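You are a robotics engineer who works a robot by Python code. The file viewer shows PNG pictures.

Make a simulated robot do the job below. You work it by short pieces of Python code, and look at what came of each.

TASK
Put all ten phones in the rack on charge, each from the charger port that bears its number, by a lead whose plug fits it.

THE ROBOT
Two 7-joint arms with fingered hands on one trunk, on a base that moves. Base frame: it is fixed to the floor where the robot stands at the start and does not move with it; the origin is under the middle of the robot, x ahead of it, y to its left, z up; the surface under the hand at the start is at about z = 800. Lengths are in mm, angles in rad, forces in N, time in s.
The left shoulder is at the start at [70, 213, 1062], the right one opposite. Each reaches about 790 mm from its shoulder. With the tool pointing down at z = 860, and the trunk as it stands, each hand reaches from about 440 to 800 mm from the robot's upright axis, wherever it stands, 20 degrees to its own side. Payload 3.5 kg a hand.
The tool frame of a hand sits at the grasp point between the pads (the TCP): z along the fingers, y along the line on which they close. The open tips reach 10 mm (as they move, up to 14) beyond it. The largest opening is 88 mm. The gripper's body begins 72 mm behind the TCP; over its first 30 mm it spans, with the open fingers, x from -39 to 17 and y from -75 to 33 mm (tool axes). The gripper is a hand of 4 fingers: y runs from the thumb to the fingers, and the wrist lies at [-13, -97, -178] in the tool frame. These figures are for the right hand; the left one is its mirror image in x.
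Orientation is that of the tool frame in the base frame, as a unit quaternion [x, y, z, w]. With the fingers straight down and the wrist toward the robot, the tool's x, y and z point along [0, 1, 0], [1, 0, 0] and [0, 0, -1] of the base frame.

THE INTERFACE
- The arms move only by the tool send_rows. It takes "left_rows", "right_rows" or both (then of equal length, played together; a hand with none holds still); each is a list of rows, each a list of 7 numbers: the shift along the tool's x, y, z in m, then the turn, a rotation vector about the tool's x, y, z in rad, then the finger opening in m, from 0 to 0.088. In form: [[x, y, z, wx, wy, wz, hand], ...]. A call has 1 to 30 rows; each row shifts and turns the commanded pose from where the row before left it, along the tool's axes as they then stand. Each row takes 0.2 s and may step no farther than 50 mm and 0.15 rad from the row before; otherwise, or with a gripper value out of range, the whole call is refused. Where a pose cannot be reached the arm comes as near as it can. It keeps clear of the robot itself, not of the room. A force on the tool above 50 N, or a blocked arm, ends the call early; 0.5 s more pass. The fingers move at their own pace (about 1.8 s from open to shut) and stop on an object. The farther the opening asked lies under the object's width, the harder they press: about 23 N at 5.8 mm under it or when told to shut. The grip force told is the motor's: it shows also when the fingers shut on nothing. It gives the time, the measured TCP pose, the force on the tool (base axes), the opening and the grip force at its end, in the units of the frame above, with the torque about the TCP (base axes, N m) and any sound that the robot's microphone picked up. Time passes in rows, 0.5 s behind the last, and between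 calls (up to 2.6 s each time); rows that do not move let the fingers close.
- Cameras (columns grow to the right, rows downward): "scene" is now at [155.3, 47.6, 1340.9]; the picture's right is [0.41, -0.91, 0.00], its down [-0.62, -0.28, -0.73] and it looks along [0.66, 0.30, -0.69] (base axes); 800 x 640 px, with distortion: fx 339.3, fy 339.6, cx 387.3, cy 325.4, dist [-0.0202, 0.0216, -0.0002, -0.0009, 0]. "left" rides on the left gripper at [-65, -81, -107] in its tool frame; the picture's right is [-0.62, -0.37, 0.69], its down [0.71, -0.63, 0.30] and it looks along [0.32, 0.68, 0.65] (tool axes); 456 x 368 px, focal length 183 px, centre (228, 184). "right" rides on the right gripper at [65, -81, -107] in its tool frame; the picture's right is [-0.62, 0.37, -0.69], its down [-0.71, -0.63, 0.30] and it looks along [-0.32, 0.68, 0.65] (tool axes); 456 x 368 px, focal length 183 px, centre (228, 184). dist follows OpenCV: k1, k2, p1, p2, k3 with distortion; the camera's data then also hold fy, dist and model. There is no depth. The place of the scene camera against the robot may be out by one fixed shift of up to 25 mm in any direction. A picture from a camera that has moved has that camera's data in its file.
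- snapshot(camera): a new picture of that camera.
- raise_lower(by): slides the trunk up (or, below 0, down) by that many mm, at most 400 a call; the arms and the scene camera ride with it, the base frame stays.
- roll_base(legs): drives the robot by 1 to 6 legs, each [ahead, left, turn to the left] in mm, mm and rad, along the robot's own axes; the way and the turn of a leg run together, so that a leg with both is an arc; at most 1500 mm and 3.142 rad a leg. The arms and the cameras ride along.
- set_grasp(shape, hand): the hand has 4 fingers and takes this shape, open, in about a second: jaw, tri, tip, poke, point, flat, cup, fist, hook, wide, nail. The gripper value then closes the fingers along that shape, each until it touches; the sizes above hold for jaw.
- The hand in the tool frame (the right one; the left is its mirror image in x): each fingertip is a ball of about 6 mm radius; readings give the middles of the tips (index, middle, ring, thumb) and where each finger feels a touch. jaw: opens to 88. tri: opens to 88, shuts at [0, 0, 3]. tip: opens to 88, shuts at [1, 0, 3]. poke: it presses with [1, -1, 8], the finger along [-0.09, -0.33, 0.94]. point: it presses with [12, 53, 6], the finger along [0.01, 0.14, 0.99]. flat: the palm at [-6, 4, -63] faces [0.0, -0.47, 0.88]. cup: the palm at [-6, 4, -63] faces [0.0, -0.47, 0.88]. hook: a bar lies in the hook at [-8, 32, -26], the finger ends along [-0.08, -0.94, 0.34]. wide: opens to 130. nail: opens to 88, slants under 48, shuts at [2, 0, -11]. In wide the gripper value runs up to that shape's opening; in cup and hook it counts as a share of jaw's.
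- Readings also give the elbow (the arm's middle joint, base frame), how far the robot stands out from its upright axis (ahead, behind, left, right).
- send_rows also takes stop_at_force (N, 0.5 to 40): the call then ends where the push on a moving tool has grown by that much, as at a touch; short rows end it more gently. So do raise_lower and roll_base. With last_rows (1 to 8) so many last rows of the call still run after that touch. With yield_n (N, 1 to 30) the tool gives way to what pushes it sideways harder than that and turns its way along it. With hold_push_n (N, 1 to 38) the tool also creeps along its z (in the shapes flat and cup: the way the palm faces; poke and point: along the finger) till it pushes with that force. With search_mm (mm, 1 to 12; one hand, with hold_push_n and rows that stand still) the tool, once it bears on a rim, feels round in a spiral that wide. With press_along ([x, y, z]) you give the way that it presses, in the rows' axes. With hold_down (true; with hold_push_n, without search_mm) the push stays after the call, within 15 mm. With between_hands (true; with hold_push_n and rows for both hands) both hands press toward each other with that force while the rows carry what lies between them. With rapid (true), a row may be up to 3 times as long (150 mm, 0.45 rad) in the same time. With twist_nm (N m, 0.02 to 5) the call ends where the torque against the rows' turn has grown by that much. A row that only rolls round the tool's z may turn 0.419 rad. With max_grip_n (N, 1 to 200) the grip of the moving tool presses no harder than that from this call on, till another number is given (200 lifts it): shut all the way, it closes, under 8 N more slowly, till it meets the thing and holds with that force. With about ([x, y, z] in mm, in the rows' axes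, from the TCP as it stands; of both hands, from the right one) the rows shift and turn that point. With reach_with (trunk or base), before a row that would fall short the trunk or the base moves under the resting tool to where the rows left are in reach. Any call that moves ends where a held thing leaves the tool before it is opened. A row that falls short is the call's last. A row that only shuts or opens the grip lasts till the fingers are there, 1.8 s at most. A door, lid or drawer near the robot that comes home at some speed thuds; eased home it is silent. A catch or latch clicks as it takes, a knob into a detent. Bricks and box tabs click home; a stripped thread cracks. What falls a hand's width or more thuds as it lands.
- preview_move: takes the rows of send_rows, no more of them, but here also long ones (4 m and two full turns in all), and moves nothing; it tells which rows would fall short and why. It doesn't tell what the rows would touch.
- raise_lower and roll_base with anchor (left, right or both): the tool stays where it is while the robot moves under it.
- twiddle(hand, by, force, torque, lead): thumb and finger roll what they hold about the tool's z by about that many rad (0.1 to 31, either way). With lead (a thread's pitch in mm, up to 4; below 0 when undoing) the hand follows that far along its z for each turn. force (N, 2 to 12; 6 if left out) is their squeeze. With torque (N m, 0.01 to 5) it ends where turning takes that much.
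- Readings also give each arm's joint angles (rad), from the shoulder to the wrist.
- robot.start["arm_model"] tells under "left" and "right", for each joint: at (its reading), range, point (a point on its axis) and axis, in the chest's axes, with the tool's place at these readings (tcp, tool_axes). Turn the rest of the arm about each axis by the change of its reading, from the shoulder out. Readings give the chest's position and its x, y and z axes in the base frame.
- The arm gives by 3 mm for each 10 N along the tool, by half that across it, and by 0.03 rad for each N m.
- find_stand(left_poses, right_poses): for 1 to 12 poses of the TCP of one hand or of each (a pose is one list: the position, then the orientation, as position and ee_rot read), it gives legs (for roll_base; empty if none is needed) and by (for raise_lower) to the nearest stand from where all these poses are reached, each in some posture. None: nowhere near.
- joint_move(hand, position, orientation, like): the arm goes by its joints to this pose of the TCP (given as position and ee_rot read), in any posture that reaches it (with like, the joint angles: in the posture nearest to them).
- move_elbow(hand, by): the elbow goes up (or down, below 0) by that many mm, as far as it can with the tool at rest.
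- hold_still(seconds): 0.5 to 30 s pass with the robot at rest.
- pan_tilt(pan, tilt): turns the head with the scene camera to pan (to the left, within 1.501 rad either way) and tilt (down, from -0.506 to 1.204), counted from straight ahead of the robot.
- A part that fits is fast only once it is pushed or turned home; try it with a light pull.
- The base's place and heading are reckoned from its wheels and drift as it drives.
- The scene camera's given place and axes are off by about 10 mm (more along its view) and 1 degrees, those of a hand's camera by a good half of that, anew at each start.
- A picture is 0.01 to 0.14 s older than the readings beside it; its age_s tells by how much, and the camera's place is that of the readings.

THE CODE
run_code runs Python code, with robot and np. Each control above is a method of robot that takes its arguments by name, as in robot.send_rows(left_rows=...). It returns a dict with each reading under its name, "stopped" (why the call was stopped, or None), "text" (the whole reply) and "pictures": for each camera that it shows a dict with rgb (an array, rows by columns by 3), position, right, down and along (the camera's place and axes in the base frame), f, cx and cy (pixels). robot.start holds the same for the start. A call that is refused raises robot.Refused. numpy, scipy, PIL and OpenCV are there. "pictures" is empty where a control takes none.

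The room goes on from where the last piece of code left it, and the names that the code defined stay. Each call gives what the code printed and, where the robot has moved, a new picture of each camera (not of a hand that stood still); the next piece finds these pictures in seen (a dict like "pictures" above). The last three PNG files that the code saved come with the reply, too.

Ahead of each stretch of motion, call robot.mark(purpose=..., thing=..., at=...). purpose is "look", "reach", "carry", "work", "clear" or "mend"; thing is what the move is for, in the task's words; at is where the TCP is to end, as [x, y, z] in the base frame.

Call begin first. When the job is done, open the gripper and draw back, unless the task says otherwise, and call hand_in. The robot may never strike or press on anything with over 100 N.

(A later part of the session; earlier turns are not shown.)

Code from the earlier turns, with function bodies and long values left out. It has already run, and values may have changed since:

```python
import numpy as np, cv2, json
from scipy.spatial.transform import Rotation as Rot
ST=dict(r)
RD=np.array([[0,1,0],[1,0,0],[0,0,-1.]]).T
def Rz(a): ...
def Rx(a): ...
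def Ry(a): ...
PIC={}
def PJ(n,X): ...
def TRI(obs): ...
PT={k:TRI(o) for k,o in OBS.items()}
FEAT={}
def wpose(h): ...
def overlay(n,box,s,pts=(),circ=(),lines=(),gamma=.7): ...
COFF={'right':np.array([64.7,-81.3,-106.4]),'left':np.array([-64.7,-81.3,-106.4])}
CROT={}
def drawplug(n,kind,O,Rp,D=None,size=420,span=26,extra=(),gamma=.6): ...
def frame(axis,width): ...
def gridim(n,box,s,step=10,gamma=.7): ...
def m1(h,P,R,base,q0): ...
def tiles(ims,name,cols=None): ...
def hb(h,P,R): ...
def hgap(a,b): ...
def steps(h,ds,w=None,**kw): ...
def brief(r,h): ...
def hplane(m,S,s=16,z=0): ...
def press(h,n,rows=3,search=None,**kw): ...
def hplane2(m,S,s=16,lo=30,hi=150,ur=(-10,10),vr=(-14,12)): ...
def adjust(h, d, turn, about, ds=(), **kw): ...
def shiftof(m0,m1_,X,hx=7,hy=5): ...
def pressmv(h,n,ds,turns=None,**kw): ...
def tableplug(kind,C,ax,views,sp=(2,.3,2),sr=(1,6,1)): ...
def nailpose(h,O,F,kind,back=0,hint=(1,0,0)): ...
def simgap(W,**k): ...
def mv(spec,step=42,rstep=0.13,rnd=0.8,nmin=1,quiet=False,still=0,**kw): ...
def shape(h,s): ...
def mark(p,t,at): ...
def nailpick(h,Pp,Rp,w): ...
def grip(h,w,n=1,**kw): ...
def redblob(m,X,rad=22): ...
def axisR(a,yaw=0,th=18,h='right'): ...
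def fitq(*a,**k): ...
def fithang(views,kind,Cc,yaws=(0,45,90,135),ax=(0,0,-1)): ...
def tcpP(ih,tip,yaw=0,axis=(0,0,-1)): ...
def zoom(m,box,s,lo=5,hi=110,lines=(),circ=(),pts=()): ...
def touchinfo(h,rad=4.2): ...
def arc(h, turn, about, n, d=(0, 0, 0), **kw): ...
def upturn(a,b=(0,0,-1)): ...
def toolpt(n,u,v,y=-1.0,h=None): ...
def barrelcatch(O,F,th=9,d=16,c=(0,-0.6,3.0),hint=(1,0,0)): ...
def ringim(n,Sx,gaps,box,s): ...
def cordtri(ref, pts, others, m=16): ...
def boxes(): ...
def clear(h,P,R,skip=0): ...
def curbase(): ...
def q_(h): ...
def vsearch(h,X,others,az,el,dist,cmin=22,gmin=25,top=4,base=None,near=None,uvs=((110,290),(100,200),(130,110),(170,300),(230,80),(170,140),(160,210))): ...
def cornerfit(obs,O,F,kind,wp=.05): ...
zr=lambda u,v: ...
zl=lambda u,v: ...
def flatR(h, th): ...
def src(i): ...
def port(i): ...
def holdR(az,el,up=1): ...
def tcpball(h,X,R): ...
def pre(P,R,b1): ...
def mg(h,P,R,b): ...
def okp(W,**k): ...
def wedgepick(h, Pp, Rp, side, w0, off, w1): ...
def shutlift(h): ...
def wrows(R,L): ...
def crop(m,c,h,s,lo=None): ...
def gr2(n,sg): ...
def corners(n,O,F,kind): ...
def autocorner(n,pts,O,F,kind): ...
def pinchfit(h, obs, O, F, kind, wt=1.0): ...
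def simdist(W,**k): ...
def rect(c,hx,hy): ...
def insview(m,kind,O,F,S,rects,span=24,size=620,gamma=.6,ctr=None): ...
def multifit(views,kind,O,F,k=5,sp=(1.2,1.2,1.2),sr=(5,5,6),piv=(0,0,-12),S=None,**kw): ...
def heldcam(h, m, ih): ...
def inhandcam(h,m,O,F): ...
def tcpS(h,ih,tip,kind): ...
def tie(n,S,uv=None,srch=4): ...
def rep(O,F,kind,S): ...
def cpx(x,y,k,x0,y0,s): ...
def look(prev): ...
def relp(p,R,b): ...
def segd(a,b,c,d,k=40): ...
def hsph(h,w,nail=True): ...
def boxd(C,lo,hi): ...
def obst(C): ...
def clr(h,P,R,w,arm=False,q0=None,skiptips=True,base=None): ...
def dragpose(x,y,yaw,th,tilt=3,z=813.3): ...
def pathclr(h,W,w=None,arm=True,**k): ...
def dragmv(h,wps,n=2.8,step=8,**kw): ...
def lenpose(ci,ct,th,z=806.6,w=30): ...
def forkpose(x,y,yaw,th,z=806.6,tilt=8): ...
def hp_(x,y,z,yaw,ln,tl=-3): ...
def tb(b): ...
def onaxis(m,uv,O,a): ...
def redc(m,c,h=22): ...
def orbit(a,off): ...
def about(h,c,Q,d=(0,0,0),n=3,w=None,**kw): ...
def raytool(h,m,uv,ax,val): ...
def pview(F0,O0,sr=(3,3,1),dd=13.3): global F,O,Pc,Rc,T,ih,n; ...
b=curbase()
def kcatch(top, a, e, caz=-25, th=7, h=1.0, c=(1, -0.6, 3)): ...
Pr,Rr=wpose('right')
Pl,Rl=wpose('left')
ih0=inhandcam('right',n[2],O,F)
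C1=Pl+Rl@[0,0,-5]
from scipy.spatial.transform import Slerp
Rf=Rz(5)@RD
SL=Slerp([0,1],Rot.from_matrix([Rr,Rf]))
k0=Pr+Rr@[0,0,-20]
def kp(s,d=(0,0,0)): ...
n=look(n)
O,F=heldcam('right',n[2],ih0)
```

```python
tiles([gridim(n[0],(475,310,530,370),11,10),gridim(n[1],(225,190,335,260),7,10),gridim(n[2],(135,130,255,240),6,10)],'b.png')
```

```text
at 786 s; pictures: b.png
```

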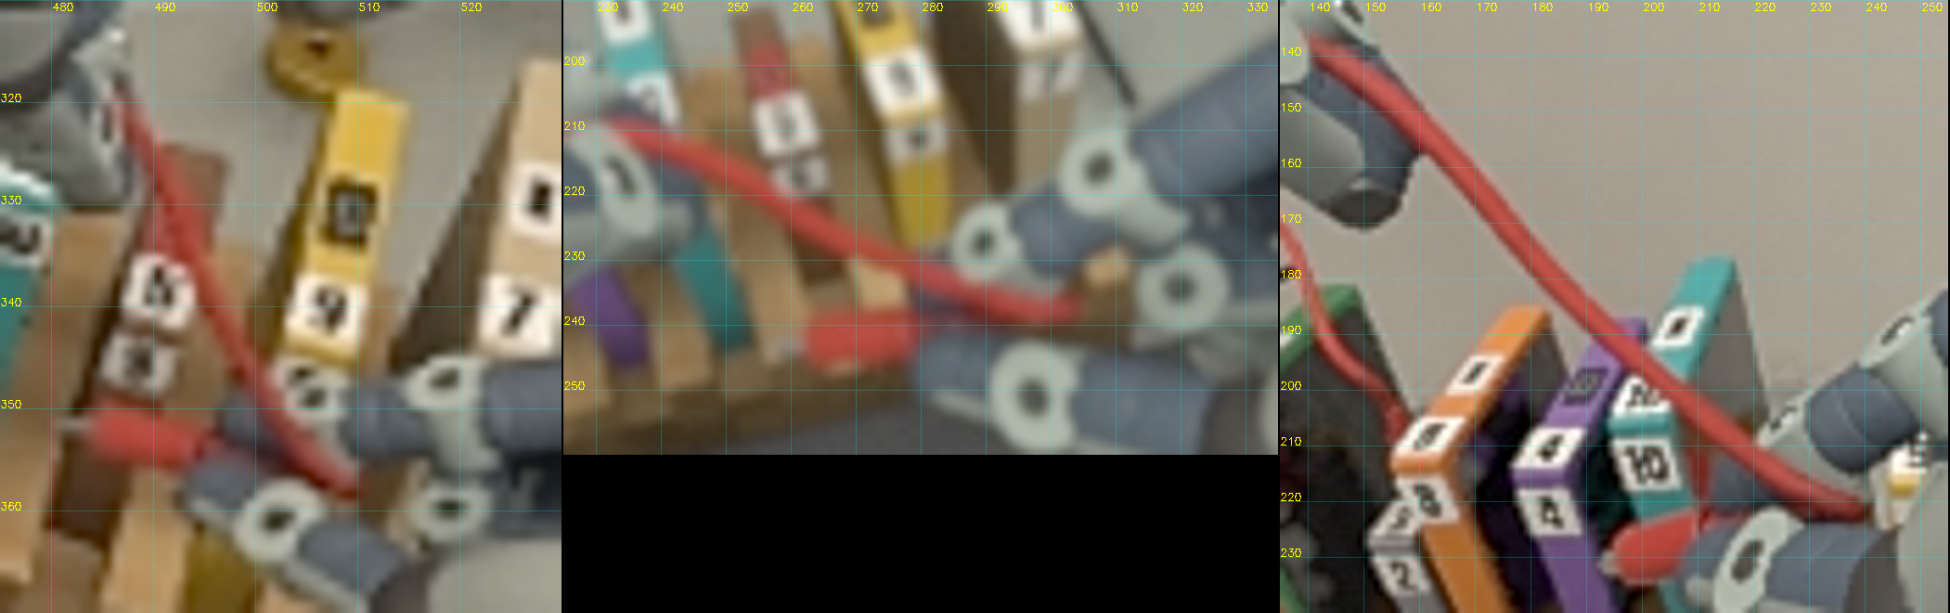

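```python
O,F=multifit([n[0],n[2],n[1]],'P',O,F,k=5,sp=(.8,.8,.8),sr=(2,2,1),piv=(0,0,0));ih0=inhandcam('right',n[2],O,F);print(ih0[0],ih0[1][:,2],ih0[0]-19.6*ih0[1][:,2])
S=PT['brown'];b=curbase()
for ps in(20,35,45,55,65,75):
    P,R=tcpP(ih0,S+[0,0,-9.3],yaw=ps);P2,_=tcpP(ih0,S+[0,0,7],yaw=ps)
    print(ps,P.round(1),clr('right',P,R,4,True),clr('right',P,R,14)[1],m1('right',P2,R,b,q_('right')),(P+R@COFF['right']).round(0))
P,R=tcpP(ih0,S+[0,0,0],yaw=50)
for ring in([613,414,965.],[610,420,985.]):
  for yw in(0,15):
    for pit in(35,50):
      for ln in(0,20):
        RL=Rz(yw)@Ry(-pit)@Rx(-ln)@RD;PL=np.array(ring);c=PL+RL@COFF['left'];v=S-c
        print(ring,yw,pit,ln,'cam',c.round(0),'d %.0f el %.0f'%(np.linalg.norm(v),np.degrees(np.arcsin(-v[2]/np.linalg.norm(v)))),'off %.0f'%np.degrees(np.arccos((RL@CROT['left'])[:,2]@v/np.linalg.norm(v))),'gap',round(hgap(('left',PL,RL),('right',P,R))),clr('left',PL,RL,0,True))
```

```text
123.1 tip [590.9 390.6 982.6] tilt [13.3 49.9] yaw -10.2
117.4 tip [590.9 390.4 982.7] tilt [12.7 49.7] yaw -12.1
114.6 tip [590.9 390.4 982.5] tilt [12.1 50.6] yaw -8.2
114.2 tip [590.4 390.3 983.6] tilt [12.3 51. ] yaw -10.4
[ 0.79 -7.68 27.41] [ 0.03 -0.05  1.  ] [ 0.12 -6.73  7.84]
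20 [696.9 380.5 950.3] (2, {'phones': (2, 1)}, 0.7) {'phones': (0, 1)} 0.72 [ 592.  413. 1050.]
35 [696.  381.9 950.3] (-4, {'phones': (-4, 1)}, 0.77) {'phones': (-7, 1)} 0.76 [ 586.  386. 1050.]
45 [695.3 382.7 950.3] (-7, {'phones': (-7, 1)}, 0.8) {'phones': (-11, 1)} 0.79 [ 586.  367. 1050.]
55 [694.4 383.4 950.3] (-10, {'phones': (-10, 1)}, 0.85) {'phones': (-12, 1)} 0.84 [ 590.  349. 1050.]
65 [693.4 383.9 950.3] (-12, {'phones': (-12, 1)}, 0.91) {'phones': (-12, 1)} 0.9 [ 596.  332. 1050.]
75 [692.4 384.2 950.3] (-12, {'phones': (-12, 1)}, 0.98) {'phones': (-11, 1)} 0.97 [ 606.  316. 1050.]
[613, 414, 965.0] 0 35 0 cam [ 485.  349. 1006.] d 224 el 22 off 17 gap 17 (26, {}, 0.55)
[613, 414, 965.0] 0 35 20 cam [ 476.  390. 1018.] d 235 el 24 off 14 gap 39 (26, {}, 0.67)
[613, 414, 965.0] 0 50 0 cam [479. 349. 971.] d 219 el 13 off 22 gap 20 (32, {}, 0.23)
[613, 414, 965.0] 0 50 20 cam [467. 390. 981.] d 232 el 15 off 19 gap 41 (32, {}, 0.46)
[613, 414, 965.0] 15 35 0 cam [ 506.  318. 1006.] d 211 el 23 off 22 gap 3 (26, {}, 0.0)
[613, 414, 965.0] 15 35 20 cam [ 487.  355. 1018.] d 226 el 25 off 18 gap 32 (27, {}, 0.54)
[613, 414, 965.0] 15 50 0 cam [501. 317. 971.] d 206 el 14 off 25 gap 12 (32, {}, 0.29)
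[613, 414, 965.0] 15 50 20 cam [478. 353. 981.] d 222 el 15 off 23 gap 34 (33, {}, 0.18)
[610, 420, 985.0] 0 35 0 cam [ 482.  355. 1026.] d 234 el 26 off 22 gap 17 (42, {}, 0.54)
[610, 420, 985.0] 0 35 20 cam [ 473.  396. 1038.] d 247 el 28 off 18 gap 40 (43, {}, 0.61)
[610, 420, 985.0] 0 50 0 cam [476. 355. 991.] d 227 el 18 off 27 gap 19 (45, {}, 0.28)
[610, 420, 985.0] 0 50 20 cam [ 464.  396. 1001.] d 241 el 19 off 24 gap 40 (45, {}, 0.44)
[610, 420, 985.0] 15 35 0 cam [ 503.  324. 1026.] d 221 el 28 off 26 gap 4 (42, {}, 0.0)
[610, 420, 985.0] 15 35 20 cam [ 484.  361. 1038.] d 238 el 29 off 22 gap 33 (43, {}, 0.57)
[610, 420, 985.0] 15 50 0 cam [498. 323. 991.] d 213 el 19 off 31 gap 10 (44, {}, 0.28)
[610, 420, 985.0] 15 50 20 cam [ 475.  359. 1001.] d 230 el 20 off 27 gap 33 (45, {}, 0.23)
at 786 s; pictures: none, as the robot has not moved
```

```python
ax=np.array([.03,-.06,1.]);ax/=np.linalg.norm(ax);ihP=(np.array([0,-3.8,7.2])+19.6*ax,frame(ax,[1,0,0]))
Ph,Rh=tcpP(ihP,S+[0,0,6],yaw=21);print(Ph,clr('right',Ph,Rh,4,True),clr('right',Ph-[0,0,15.3],Rh,4,True))
Pr,Rr=wpose('right');Pl,Rl=wpose('left')
RL=Rz(6)@Ry(-40)@Rx(-22)@RD
SR=Slerp([0,1],Rot.from_matrix([Rr,Rh]));SLf=Slerp([0,1],Rot.from_matrix([Rl,RL]))
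k0=Pr+Rr@[0,0,-20];k1=Ph+Rh@[0,0,-20]+[-58,0,6]
W={'left':[],'right':[]}
for s in(.25,.5,.75,1):
    R=SR(s).as_matrix();kk=k0+(k1-k0)*[s**.8,s,s];al=np.radians(75-6*s);az=np.radians(-32*s)
    RLs=SLf(min(1,s*1.15)).as_matrix();ring=kk+85*R@[np.sin(al)*np.cos(az),np.sin(al)*np.sin(az),np.cos(al)]
    W['right'].append((kk-R@[0,0,-20],R,0));W['left'].append((ring+RLs@[0,0,5],RLs,0))
    print(s,W['right'][-1][0].round(0),W['left'][-1][0].round(0),'port chord %.0f'%np.linalg.norm(ring-[597,464,900]),m1('right',*W['right'][-1][:2],b,q_('right')),m1('left',*W['left'][-1][:2],b,q_('left')))
print(okp(W,step=14,rstep=.1));simgap(W,step=14,rstep=.1);simdist(W,step=14,rstep=.1);pathclr('left',{'left':W['left']},step=14);pathclr('right',{'right':W['right']},step=14)
```

```text
[694.05 379.5  964.86] (7, {'phones': (7, 1)}, 0.73) (3, {'phones': (3, 1)}, 0.67)
0.25 [602. 365. 990.] [ 586.  423. 1038.] port chord 148 0.17 0.54
0.5 [614. 371. 982.] [ 582.  436. 1006.] port chord 115 0.24 0.46
0.75 [625. 375. 976.] [577. 436. 976.] port chord 87 0.35 0.5
1 [636. 380. 971.] [576. 424. 952.] port chord 72 0.49 0.38
True
gaps [51, 44, 33, 22, 14, 9, 8, 12, 20, 31, 28, 25, 23, 22]
dist [75, 75, 76, 77, 77, 77, 78, 78, 78, 78, 78, 78, 78, 79]
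['99', '96', '91', '85', '79', '74', '70', '66', '63', '62']
['59', '53', '48', '45', '43', '38', '32', '26', '20pho', '15pho', '12pho']
at 786 s; pictures: scene
```

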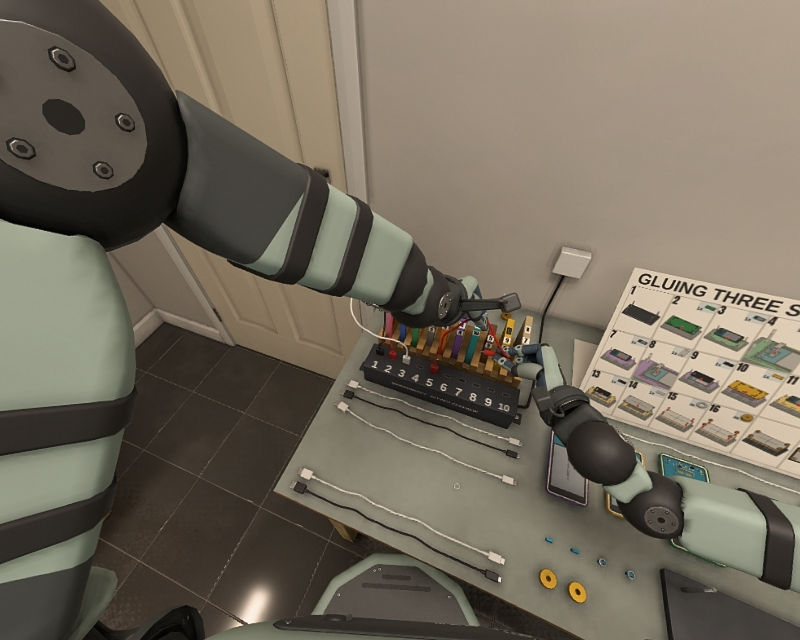

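```python
def mk(fl,ln,pit=40,yw=4):
    RL=Rz(yw)@Ry(-pit)@Rx(-ln)@RD;SLf=Slerp([0,1],Rot.from_matrix([Rl,RL]));W={'left':[],'right':[]}
    for s in(.2,.4,.6,.8,1):
        R=SR(s).as_matrix();kk=k0+(k1-k0)*[s**.7,s,s];al=np.radians(75-6*s);az=np.radians(-32*s)
        RLs=SLf(min(1,s*fl)).as_matrix();ring=kk+85*R@[np.sin(al)*np.cos(az),np.sin(al)*np.sin(az),np.cos(al)]
        W['right'].append((kk-R@[0,0,-20],R,0));W['left'].append((ring+RLs@[0,0,5],RLs,0))
    return W
for fl,ln in((1.5,25),(2,25),(2,32),(1,35)):
    W=mk(fl,ln);print(fl,ln,[m1('left',*w[:2],b,q_('left')) for w in W['left']],[round(hgap(('left',*l[:2]),('right',*r[:2]))) for l,r in zip(W['left'],W['right'])]);simgap(W,step=14,rstep=.11);simdist(W,step=14,rstep=.11)
```

```text
1.5 25 [0.55, 0.47, 0.49, 0.55, 0.55] [29, 16, 39, 38, 26]
gaps [51, 41, 27, 18, 15, 19, 29, 40, 38, 34, 29, 27]
dist [75, 76, 77, 78, 78, 78, 78, 78, 78, 78, 78, 79]
2 25 [0.52, 0.45, 0.51, 0.55, 0.55] [24, 23, 46, 38, 26]
gaps [51, 39, 26, 17, 15, 20, 30, 40, 37, 33, 29, 27]
dist [75, 77, 78, 78, 79, 79, 79, 79, 78, 78, 78, 79]
2 32 [0.52, 0.48, 0.54, 0.58, 0.62] [30, 33, 53, 48, 34]
gaps [51, 42, 31, 24, 23, 29, 38, 49, 47, 43, 38, 35]
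dist [75, 77, 78, 78, 78, 79, 78, 78, 78, 78, 78, 78]
1 35 [0.57, 0.5, 0.49, 0.55, 0.64] [38, 22, 28, 46, 36]
gaps [51, 46, 36, 28, 22, 21, 24, 30, 40, 42, 40, 37]
dist [75, 76, 77, 77, 78, 78, 78, 78, 78, 78, 78, 78]
at 786 s; pictures: none, as the robot has not moved
```

```python
W=mk(2,32);print(okp(W,step=14,rstep=.12))
mark('carry','red lead for phone 5',W['right'][-1][0])
mv(W,step=14,rstep=.12,still=1,max_grip_n=4.5)
n=look(n);print(ST['right_fingertips'],[l for l in ST['text'].split('\n') if 'touch' in l])
O,F=heldcam('right',n[2],ih0)
tiles([drawplug(k,'P',O,F,size=450,span=40) for k in n],'a.png')
```

```text
True
left [576.1 423.5 952.8] F [-1.1, -0.8, -0.4] w 0.0 g 4.2 t 788.8  []
   err [1.6 0.6 0.3] [0.2 0.4 0.1] q [1.7, -0.1, 0.2, 1.8, -1.2, 1.0, -1.1]
right [636.1 379.2 971. ] F [0.0, 0.7, 0.0] w 0.0 g 3.0 t 788.8  ['right_touch: [[0.9, -0.3, 3.9], -, -, [-0.9, -6.0, 4.6]]']
   err [ 0.1 -0.9  0.3] [-0.  -0.1 -0.3] q [1.6, 0.7, 1.6, 2.0, 1.3, 0.7, -0.5]
snap ['S207', 'L269', 'R273']
{'S207': (16, array([0., 0., 0., 0., 0., 0.])), 'L269': (6, array([0., 0., 0., 0., 0., 0.])), 'R273': (3, array([0., 0., 0., 0., 0., 0.]))}
[[1.8, 2.4, 3.3], [-6.2, -2.7, -45.5], [-20.8, -5.4, -51.9], [-1.4, -9.3, 3.9]] ['right_touch: [[0.9, -0.3, 3.9], -, -, [-0.9, -6.0, 4.6]]']
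at 789 s; pictures: scene, right, left, a.png
```

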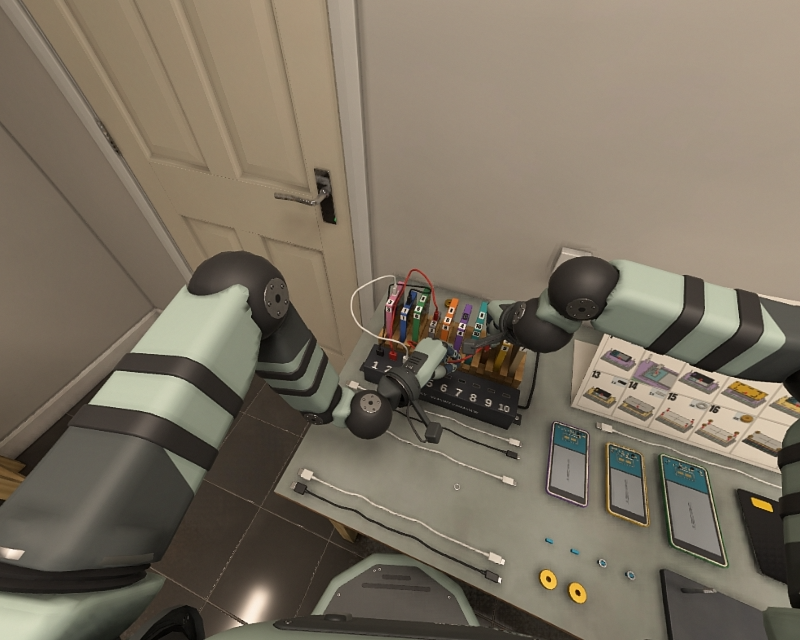

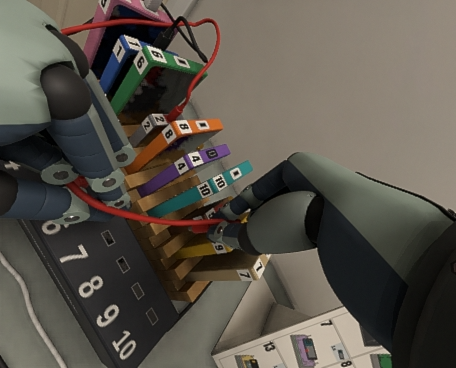

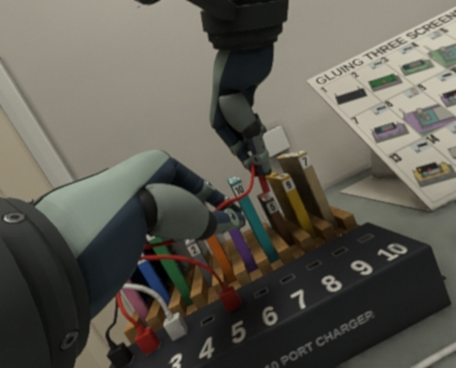

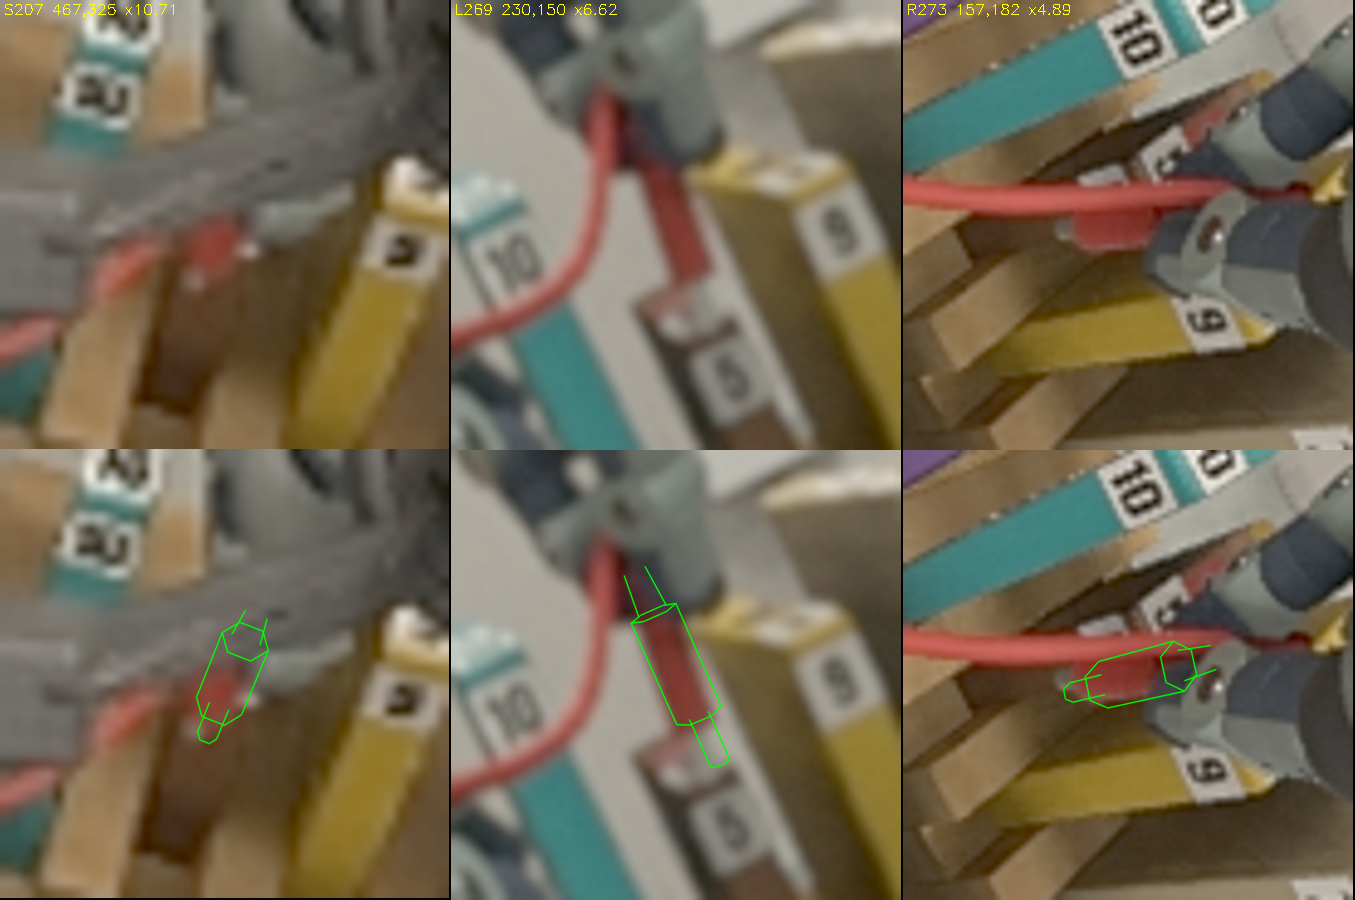

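```python
print(PIC[n[1]]['e'],PIC[n[2]]['e'])
tiles([overlay(n[1],(235,160,290,225),12,gamma=.7,circ=[(S,2)]),overlay(n[2],(180,205,235,250),16,gamma=.6,circ=[(S,2)]),overlay(n[1],(200,170,400,350),4,gamma=.7,pts=[port(i) for i in range(3,11)]+[PT[k] for k in('teal','brown','yellow','beige')]),overlay(n[2],(90,120,290,330),4,gamma=.7,pts=[port(i) for i in range(3,11)]+[PT[k] for k in('teal','brown','yellow','beige','purple','orange')])],'a.png',2)
```

```text
[ 0.31  0.14  0.28 -0.12 -0.03 -0.04] [ 0.19  0.1  -0.33 -0.05 -0.21 -0.44]
at 789 s; pictures: a.png
```

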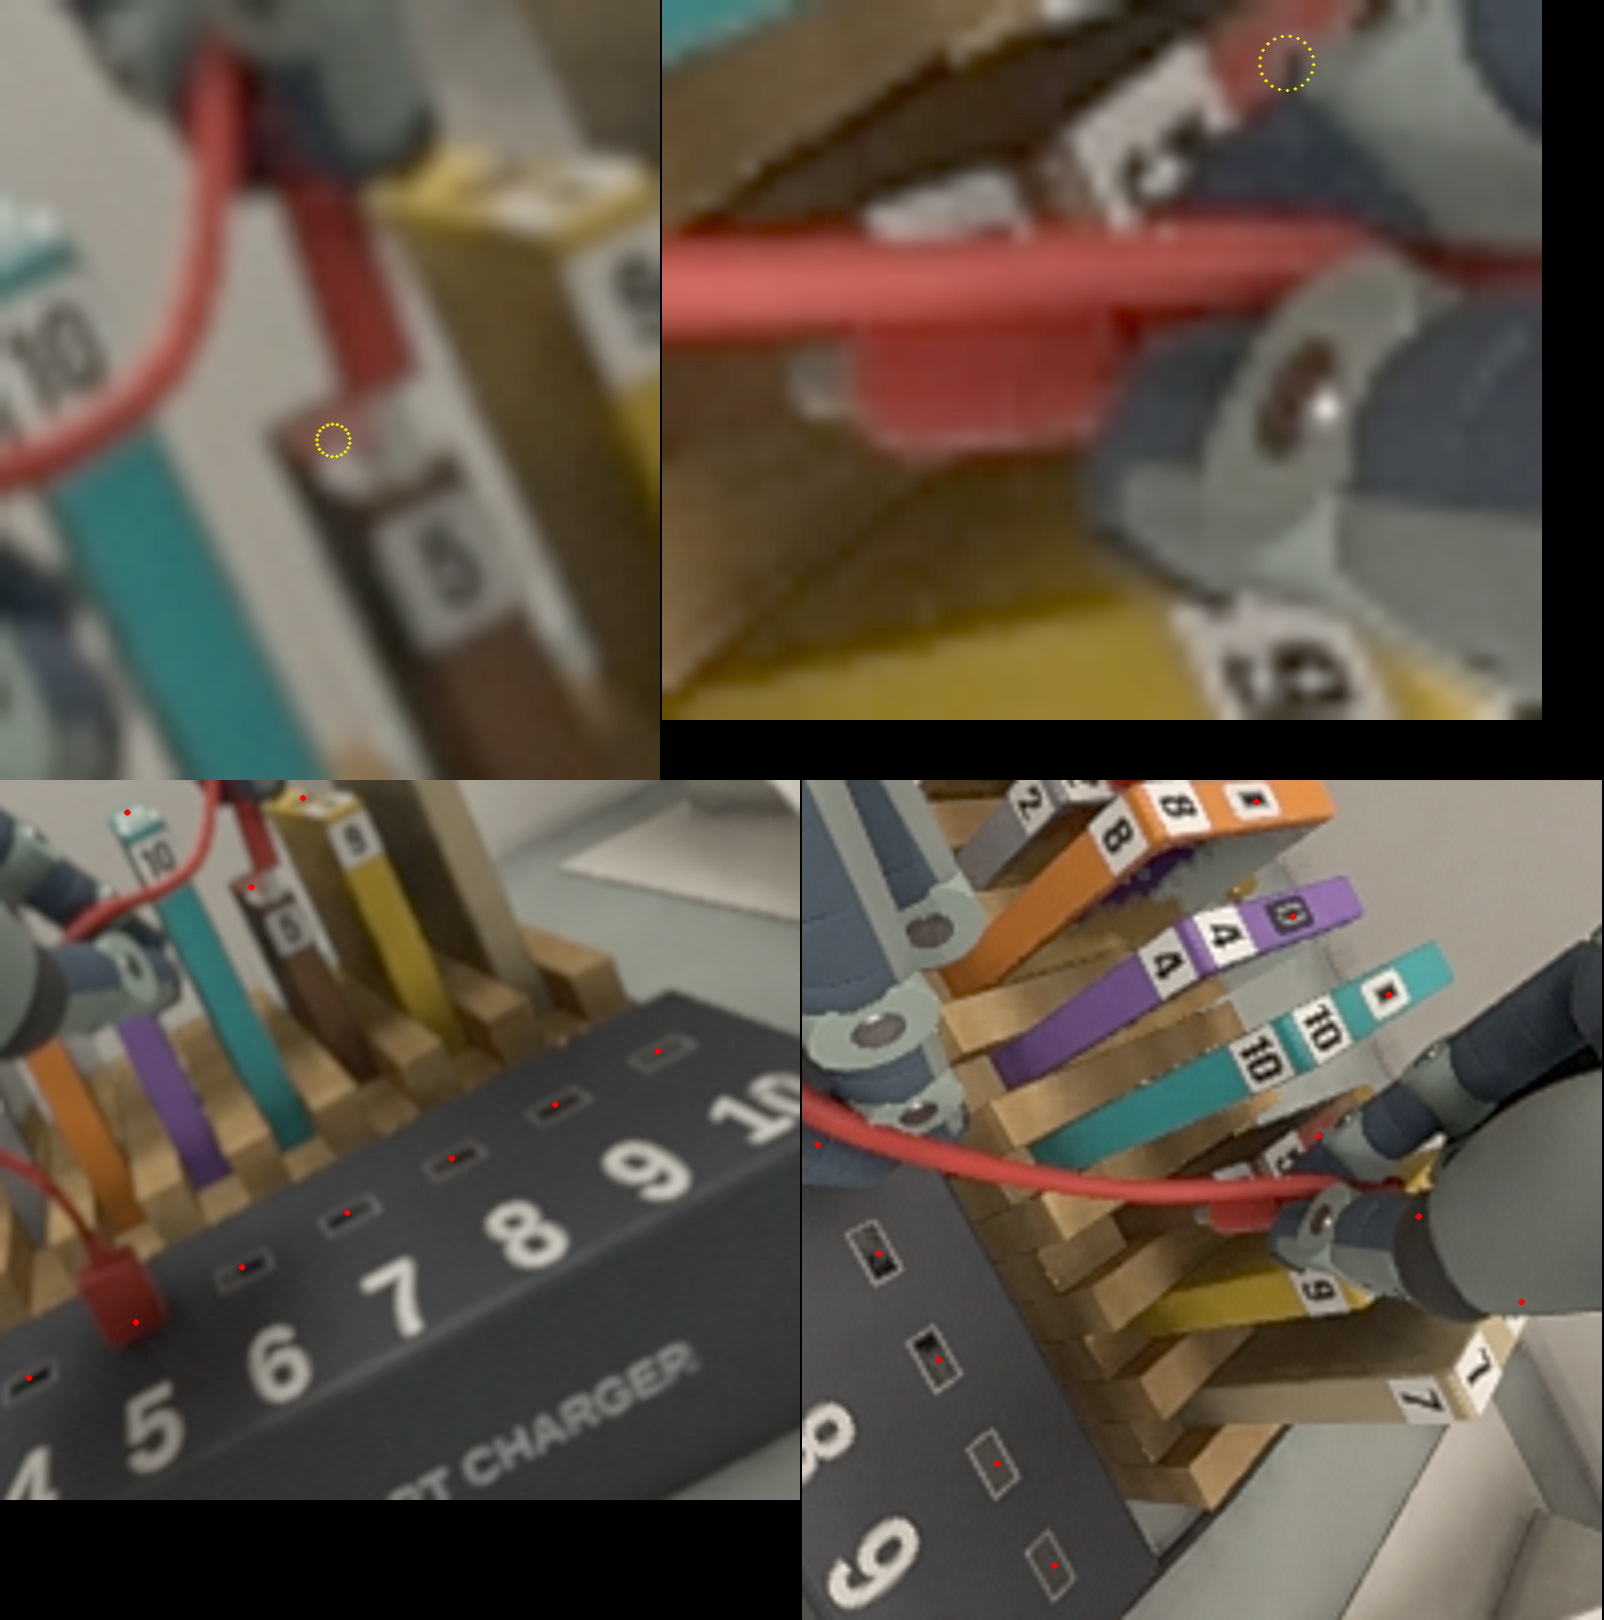

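```python
Bt=TRI({n[1]:(266.6,191.5),n[2]:(194.6,228.0)});print('front',Bt,[PJ(k,Bt).round(1) for k in n])
Pc,Rc=heldcam('right',n[2],(np.zeros(3),np.eye(3)));pin=Pc+Rc@[0,-3.4,3.8];a=Bt-pin;print(np.linalg.norm(a),a/np.linalg.norm(a));a/=np.linalg.norm(a)
O,F=multifit([n[2],n[1]],'P',Bt,frame(a,[0,1,0]),k=5,sp=(.6,.6,.6),sr=(2,2,1),piv=(0,0,0));ih=inhandcam('right',n[2],O,F);print(ih[0],ih[1][:,2],ih[0]-23*ih[1][:,2],F[:,2])
tiles([drawplug(k,'P',O,F,size=450,span=28) for k in n],'a.png')
```

```text
front [630.96 380.69 942.98] [array([485.9, 349.4]), array([266.2, 191.7]), array([194.8, 228.6])]
25.001317484889164 [-0.17  0.06 -0.98]
85.7 tip [629.3 380.9 933.8] tilt [-9.5  3.4] yaw -2.0
83.9 tip [629.7 380.8 933.8] tilt [-7.8  3. ] yaw -0.9
80.8 tip [629.1 381.  934.4] tilt [-7.9  2.8] yaw -2.2
80.3 tip [629.6 381.3 934. ] tilt [-9.2  7.7] yaw -2.4
[ 3.28 -8.56 28.11] [ 0.14 -0.19  0.97] [ 0.07 -4.08  5.78] [-0.17  0.06 -0.98]
at 789 s; pictures: a.png
```

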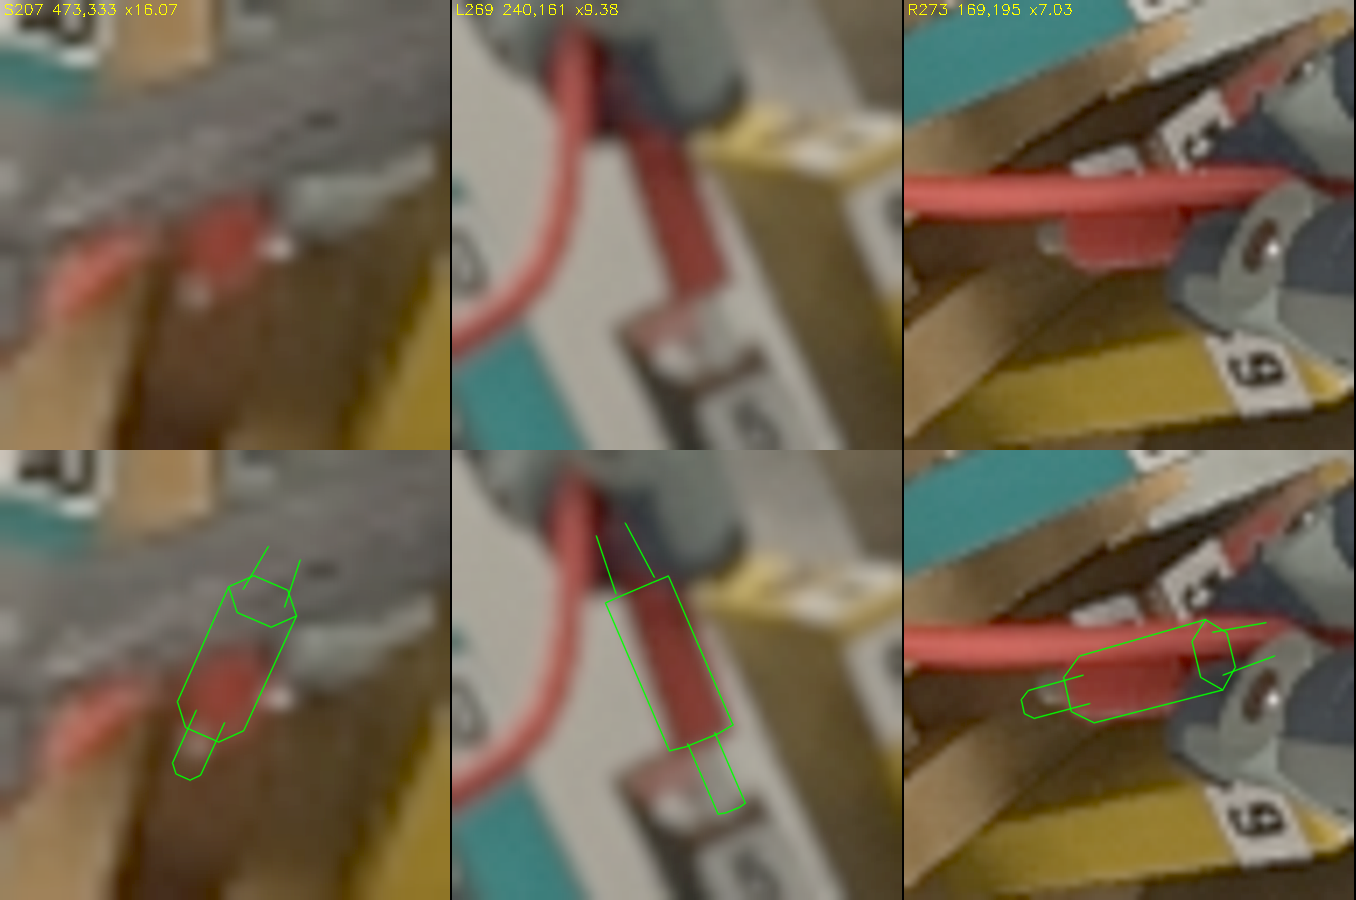

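```python
from scipy.optimize import least_squares
def bfit(obs,pin_t=(0,-3.4,3.8),L0=23.,cam=None,sp=.6):
    Pc,Rc=heldcam('right',cam or n[2],(np.zeros(3),np.eye(3)))
    def un(x):
        a=np.array([x[0],x[1],1.]);a/=np.linalg.norm(a);o=np.array(pin_t)+[x[3],x[4],0]+(L0+x[2])*a;return o,a
    def res(x):
        o,a=un(x);r=[x[2]/.8,x[3]/sp,x[4]/sp]
        for m,s,uv,sg in obs: r+=list((PJ(m,Pc+Rc@(o+s*a))-uv)/sg)
        return r
    s=least_squares(res,np.zeros(5));o,a=un(s.x);print('x',s.x.round(2),'res',np.round(s.fun,1))
    O=Pc+Rc@o;F=frame(Rc@a,[0,1,0]);print('axis tool',a.round(3),'world tilt',np.degrees(F[:2,2]).round(1),'tip-S',(O+9.3*F[:,2]-S).round(1));return O,F,(o,Rc.T@F)
O,F,ih=bfit([(n[2],9.3,(190.0,228.7),.4),(n[0],8.5,(485.3,351.2),.6),(n[1],0,(266.6,191.5),.5),(n[1],-12,(263.2,180),.7)])
tiles([drawplug(k,'P',O,F,size=450,span=28) for k in n],'a.png')
```

```text
x [ 0.12 -0.1   1.22 -0.59 -0.52] res [ 1.5 -1.  -0.9  0.2  0.9 -0.2 -0.3 -1.5 -1.3 -1.7  1.7]
axis tool [ 0.12 -0.09  0.99] world tilt [-3.6  4.3] tip-S [-58.2   2.9  11.6]
at 789 s; pictures: a.png
```

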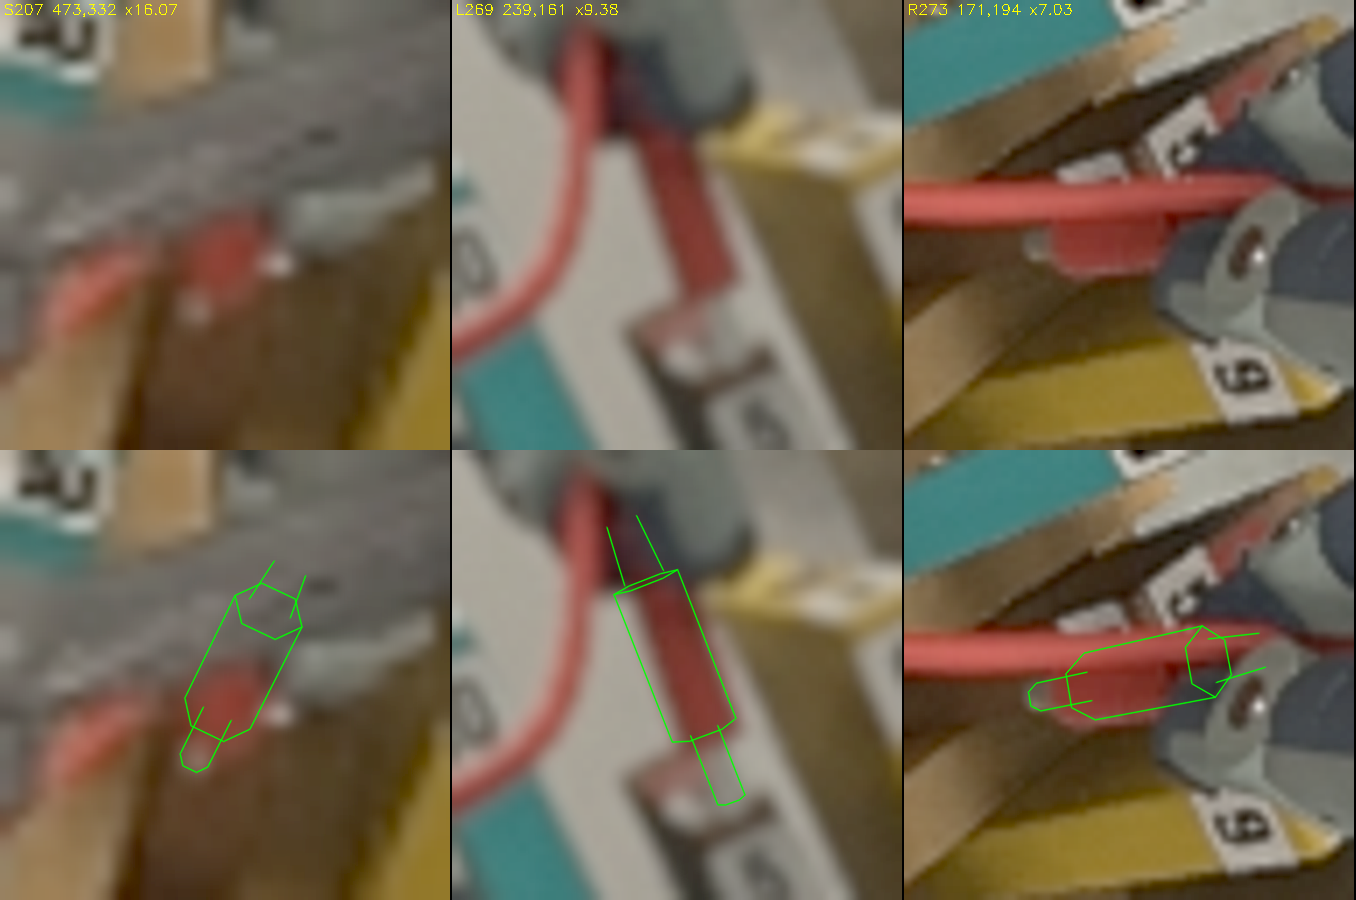

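```python
O,F,ih=bfit([(n[2],9.3,(190.2,228.7),.4),(n[2],0,(195.3,228.0),.4),(n[0],8.5,(485.3,351.2),.6),(n[1],0,(266.8,191.7),.5),(n[1],-12,(263.2,180),.7)],L0=25.3,sp=1.)
tiles([drawplug(k,'P',O,F,size=450,span=28) for k in n],'a.png')
Pr,Rr=wpose('right');Pl,Rl=wpose('left')
for ps in(22,26,30):
    Ph,Rh=tcpP(ih,S+[0,0,5],yaw=ps);print(ps,Ph,clr('right',Ph,Rh,4,True),clr('right',Ph-[0,0,8],Rh,4)[1],clr('right',Ph-[0,0,16],Rh,4)[1],(Ph+Rh@COFF['right']).round(0))
print(hsph('right',4)[:6])
```

```text
x [ 0.11 -0.05 -0.11 -0.43 -1.89] res [-0.1 -0.4 -1.9 -1.7  0.9  2.9 -0.3 -0.4  0.1 -1.  -0.  -0.7  2.9]
axis tool [ 0.11 -0.04  0.99] world tilt [-0.8  4.8] tip-S [-57.9   2.9  10.5]
22 [695.39 380.81 966.  ] (6, {'phones': (6, 1)}, 0.7) {'phones': (1, 1)} {'phones': (0, 1)} [ 587.  416. 1061.]
26 [695.18 381.11 966.  ] (5, {'phones': (5, 1)}, 0.72) {'phones': (-1, 1)} {'phones': (-2, 1)} [ 584.  409. 1061.]
30 [694.96 381.39 966.  ] (5, {'phones': (5, 1)}, 0.74) {'phones': (-2, 1)} {'phones': (-3, 1)} [ 582.  401. 1061.]
[[  1.    8.   -9.5   6.5]
 [  2.   22.  -14.    8. ]
 [  4.   36.  -33.    9. ]
 [  6.   30.  -66.   14. ]
 [  1.   -8.  -12.    6.5]
 [  2.  -21.  -19.    9. ]]
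at 789 s; pictures: a.png
```

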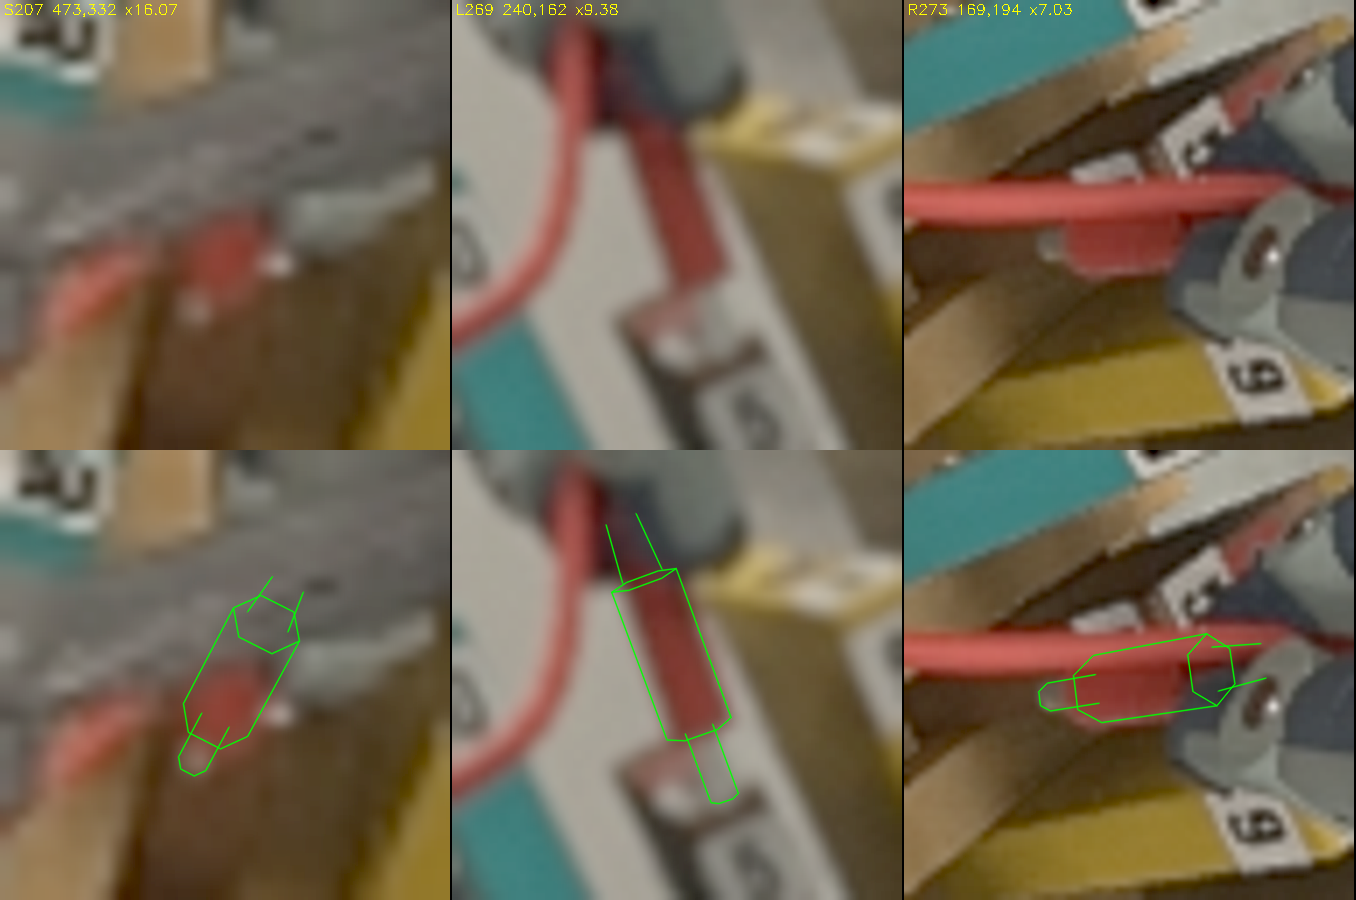

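```python
Ph,Rh=tcpP(ih,S+[0,0,5.5],yaw=22)
RL=Rz(0)@Ry(-40)@Rx(-24)@RD
W={'right':[((Pr+Ph)/2+[0,0,1],Rh,0),(Ph,Rh,0)],'left':[(np.array([600,420,943.]),RL,0),(np.array([620,417,938.]),RL,0)]}
print(okp(W,step=14),clr('left',W['left'][-1][0],RL,0,True));simgap(W,step=14)
mark('carry','red lead for phone 5',Ph)
mv(W,step=14,still=1,max_grip_n=4.5)
n=look(n);print(ST['right_fingertips'],[l for l in ST['text'].split('\n') if 'touch' in l])
O,F=heldcam('right',n[2],ih)
def bview(O,F):
    tiles([overlay(n[1],(*(PJ(n[1],S+[0,0,12]).astype(int)-20),*(PJ(n[1],S+[0,0,12]).astype(int)+20)),18,gamma=.7,pts=[S,O,O+9.3*F[:,2],O-19.6*F[:,2]]),overlay(n[2],(175,208,215,248),18,gamma=.6,pts=[O,O+9.3*F[:,2]],circ=[(S,1.9)])],'a.png');print('left box0',PJ(n[1],S+[0,0,12]).astype(int)-20,'S px',PJ(n[1],S).round(1),PJ(n[2],S).round(1))
bview(O,F)
```

```text
True (17, {'phones': (17, 1)}, 0.68)
gaps [32, 29, 26, 24, 24, 23]
right [695.2 380.9 966.1] F [-1.6, -0.1, -0.8] w 0.0 g 3.0 t 790.5  ['right_touch: [[1.0, -1.9, 3.8], -, -, [-1.3, -6.5, 4.1]]']
   err [-0.5  0.4 -1.2] [-0.4  0.1 -0. ] q [1.6, 0.6, 1.5, 1.7, 1.2, 0.6, -0.7]
left [619.8 417.2 938. ] F [1.0, -1.0, -0.3] w 0.0 g 4.9 t 790.5  []
   err [-0.7  0.7 -0.1] [ 0.  -0.3 -0.3] q [1.7, -0.1, 0.3, 1.7, -0.8, 1.0, -0.9]
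snap ['S208', 'L270', 'R274']
{'S208': (16, array([0., 0., 0., 0., 0., 0.])), 'L270': (2, array([0., 0., 0., 0., 0., 0.])), 'R274': (0, array([0., 0., 0., 0., 0., 0.]))}
[[1.8, 2.4, 3.3], [-6.2, -2.7, -45.5], [-20.8, -5.4, -51.9], [-1.4, -9.3, 3.9]] ['right_touch: [[1.0, -1.9, 3.8], -, -, [-1.3, -6.5, 4.1]]']
left box0 [237 163] S px [262.5 191.7] [185.1 232.2]
at 791 s; pictures: scene, right, left, a.png
```

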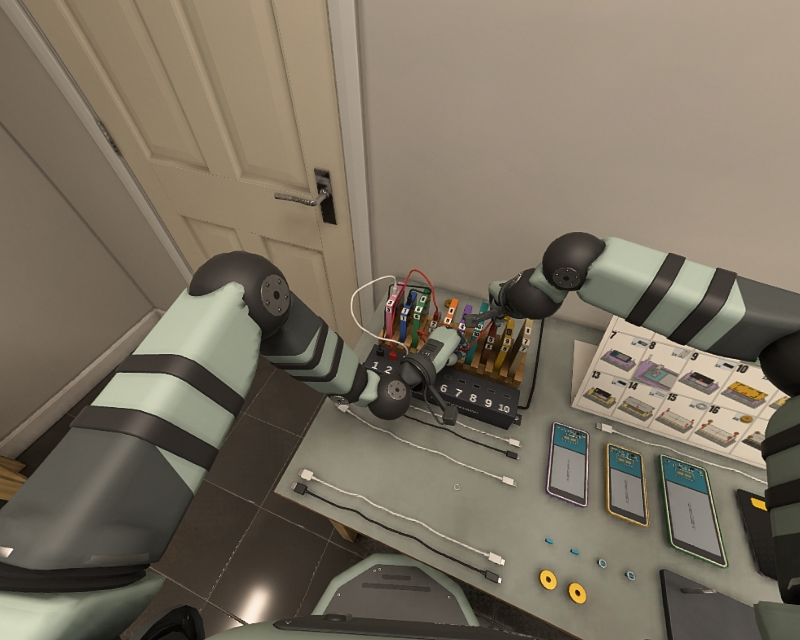

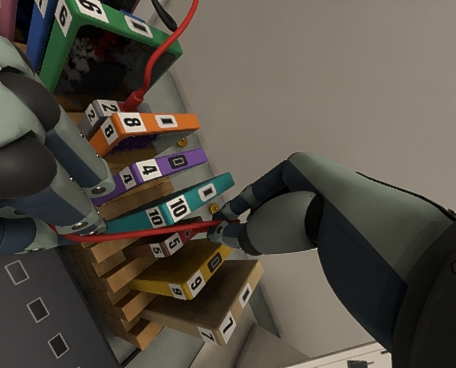

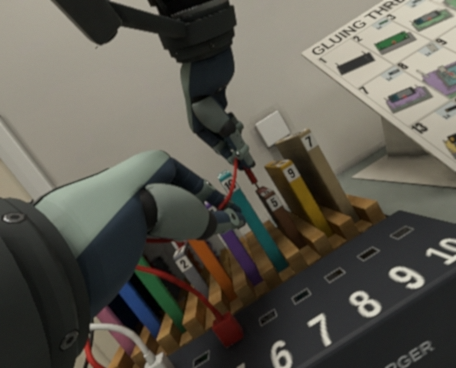

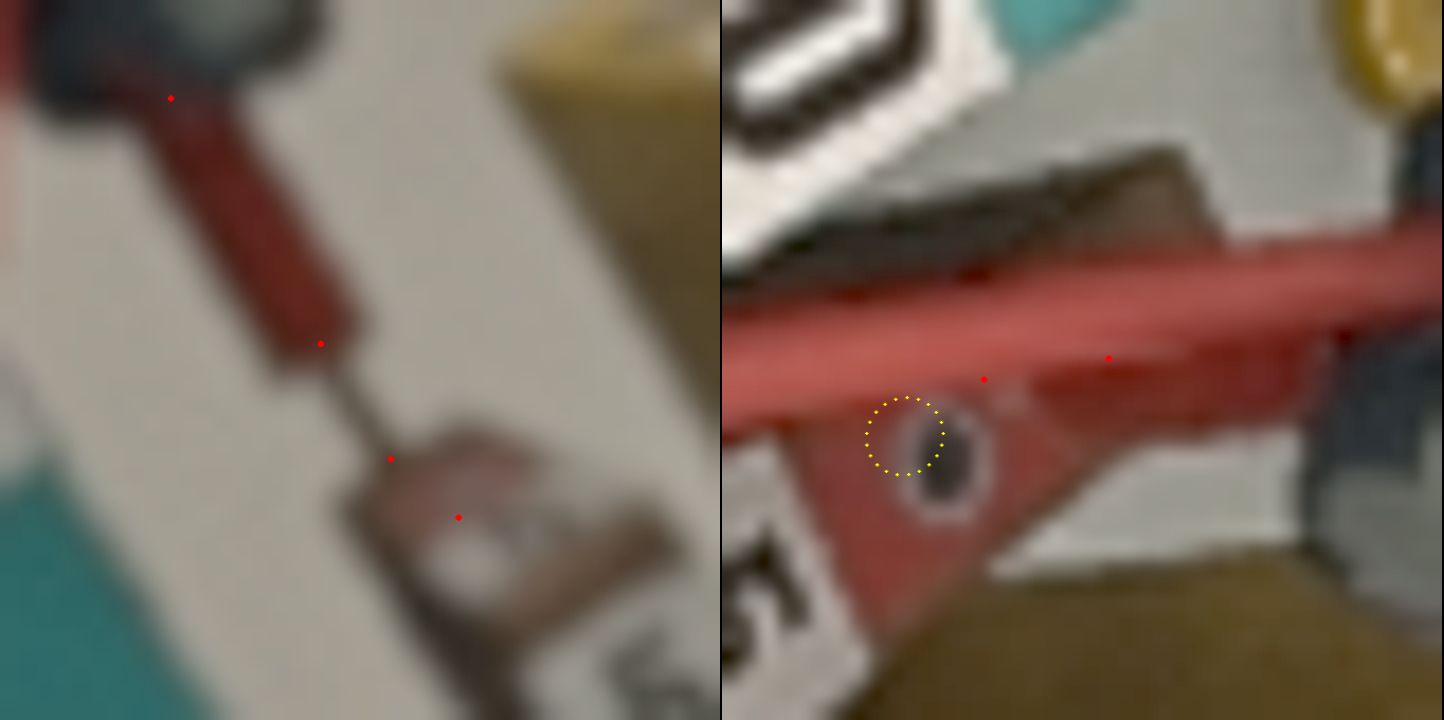

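```python
tie(n[2],S,(187.3,233.7))
tiles([gridim(n[2],(140,205,215,265),12,5,gamma=.6),gridim(n[1],(245,172,290,215),17,5,gamma=.8)],'a.png')
print([k for k in FEAT if 'brown' in str(k) or '5' in str(k)])
```

```text
R274 tied [-0.7  2.  -1.1] q 0.00 [187.3 233.7]
['d5', 'p5', 'A5', 'B5']
at 791 s; pictures: a.png
```

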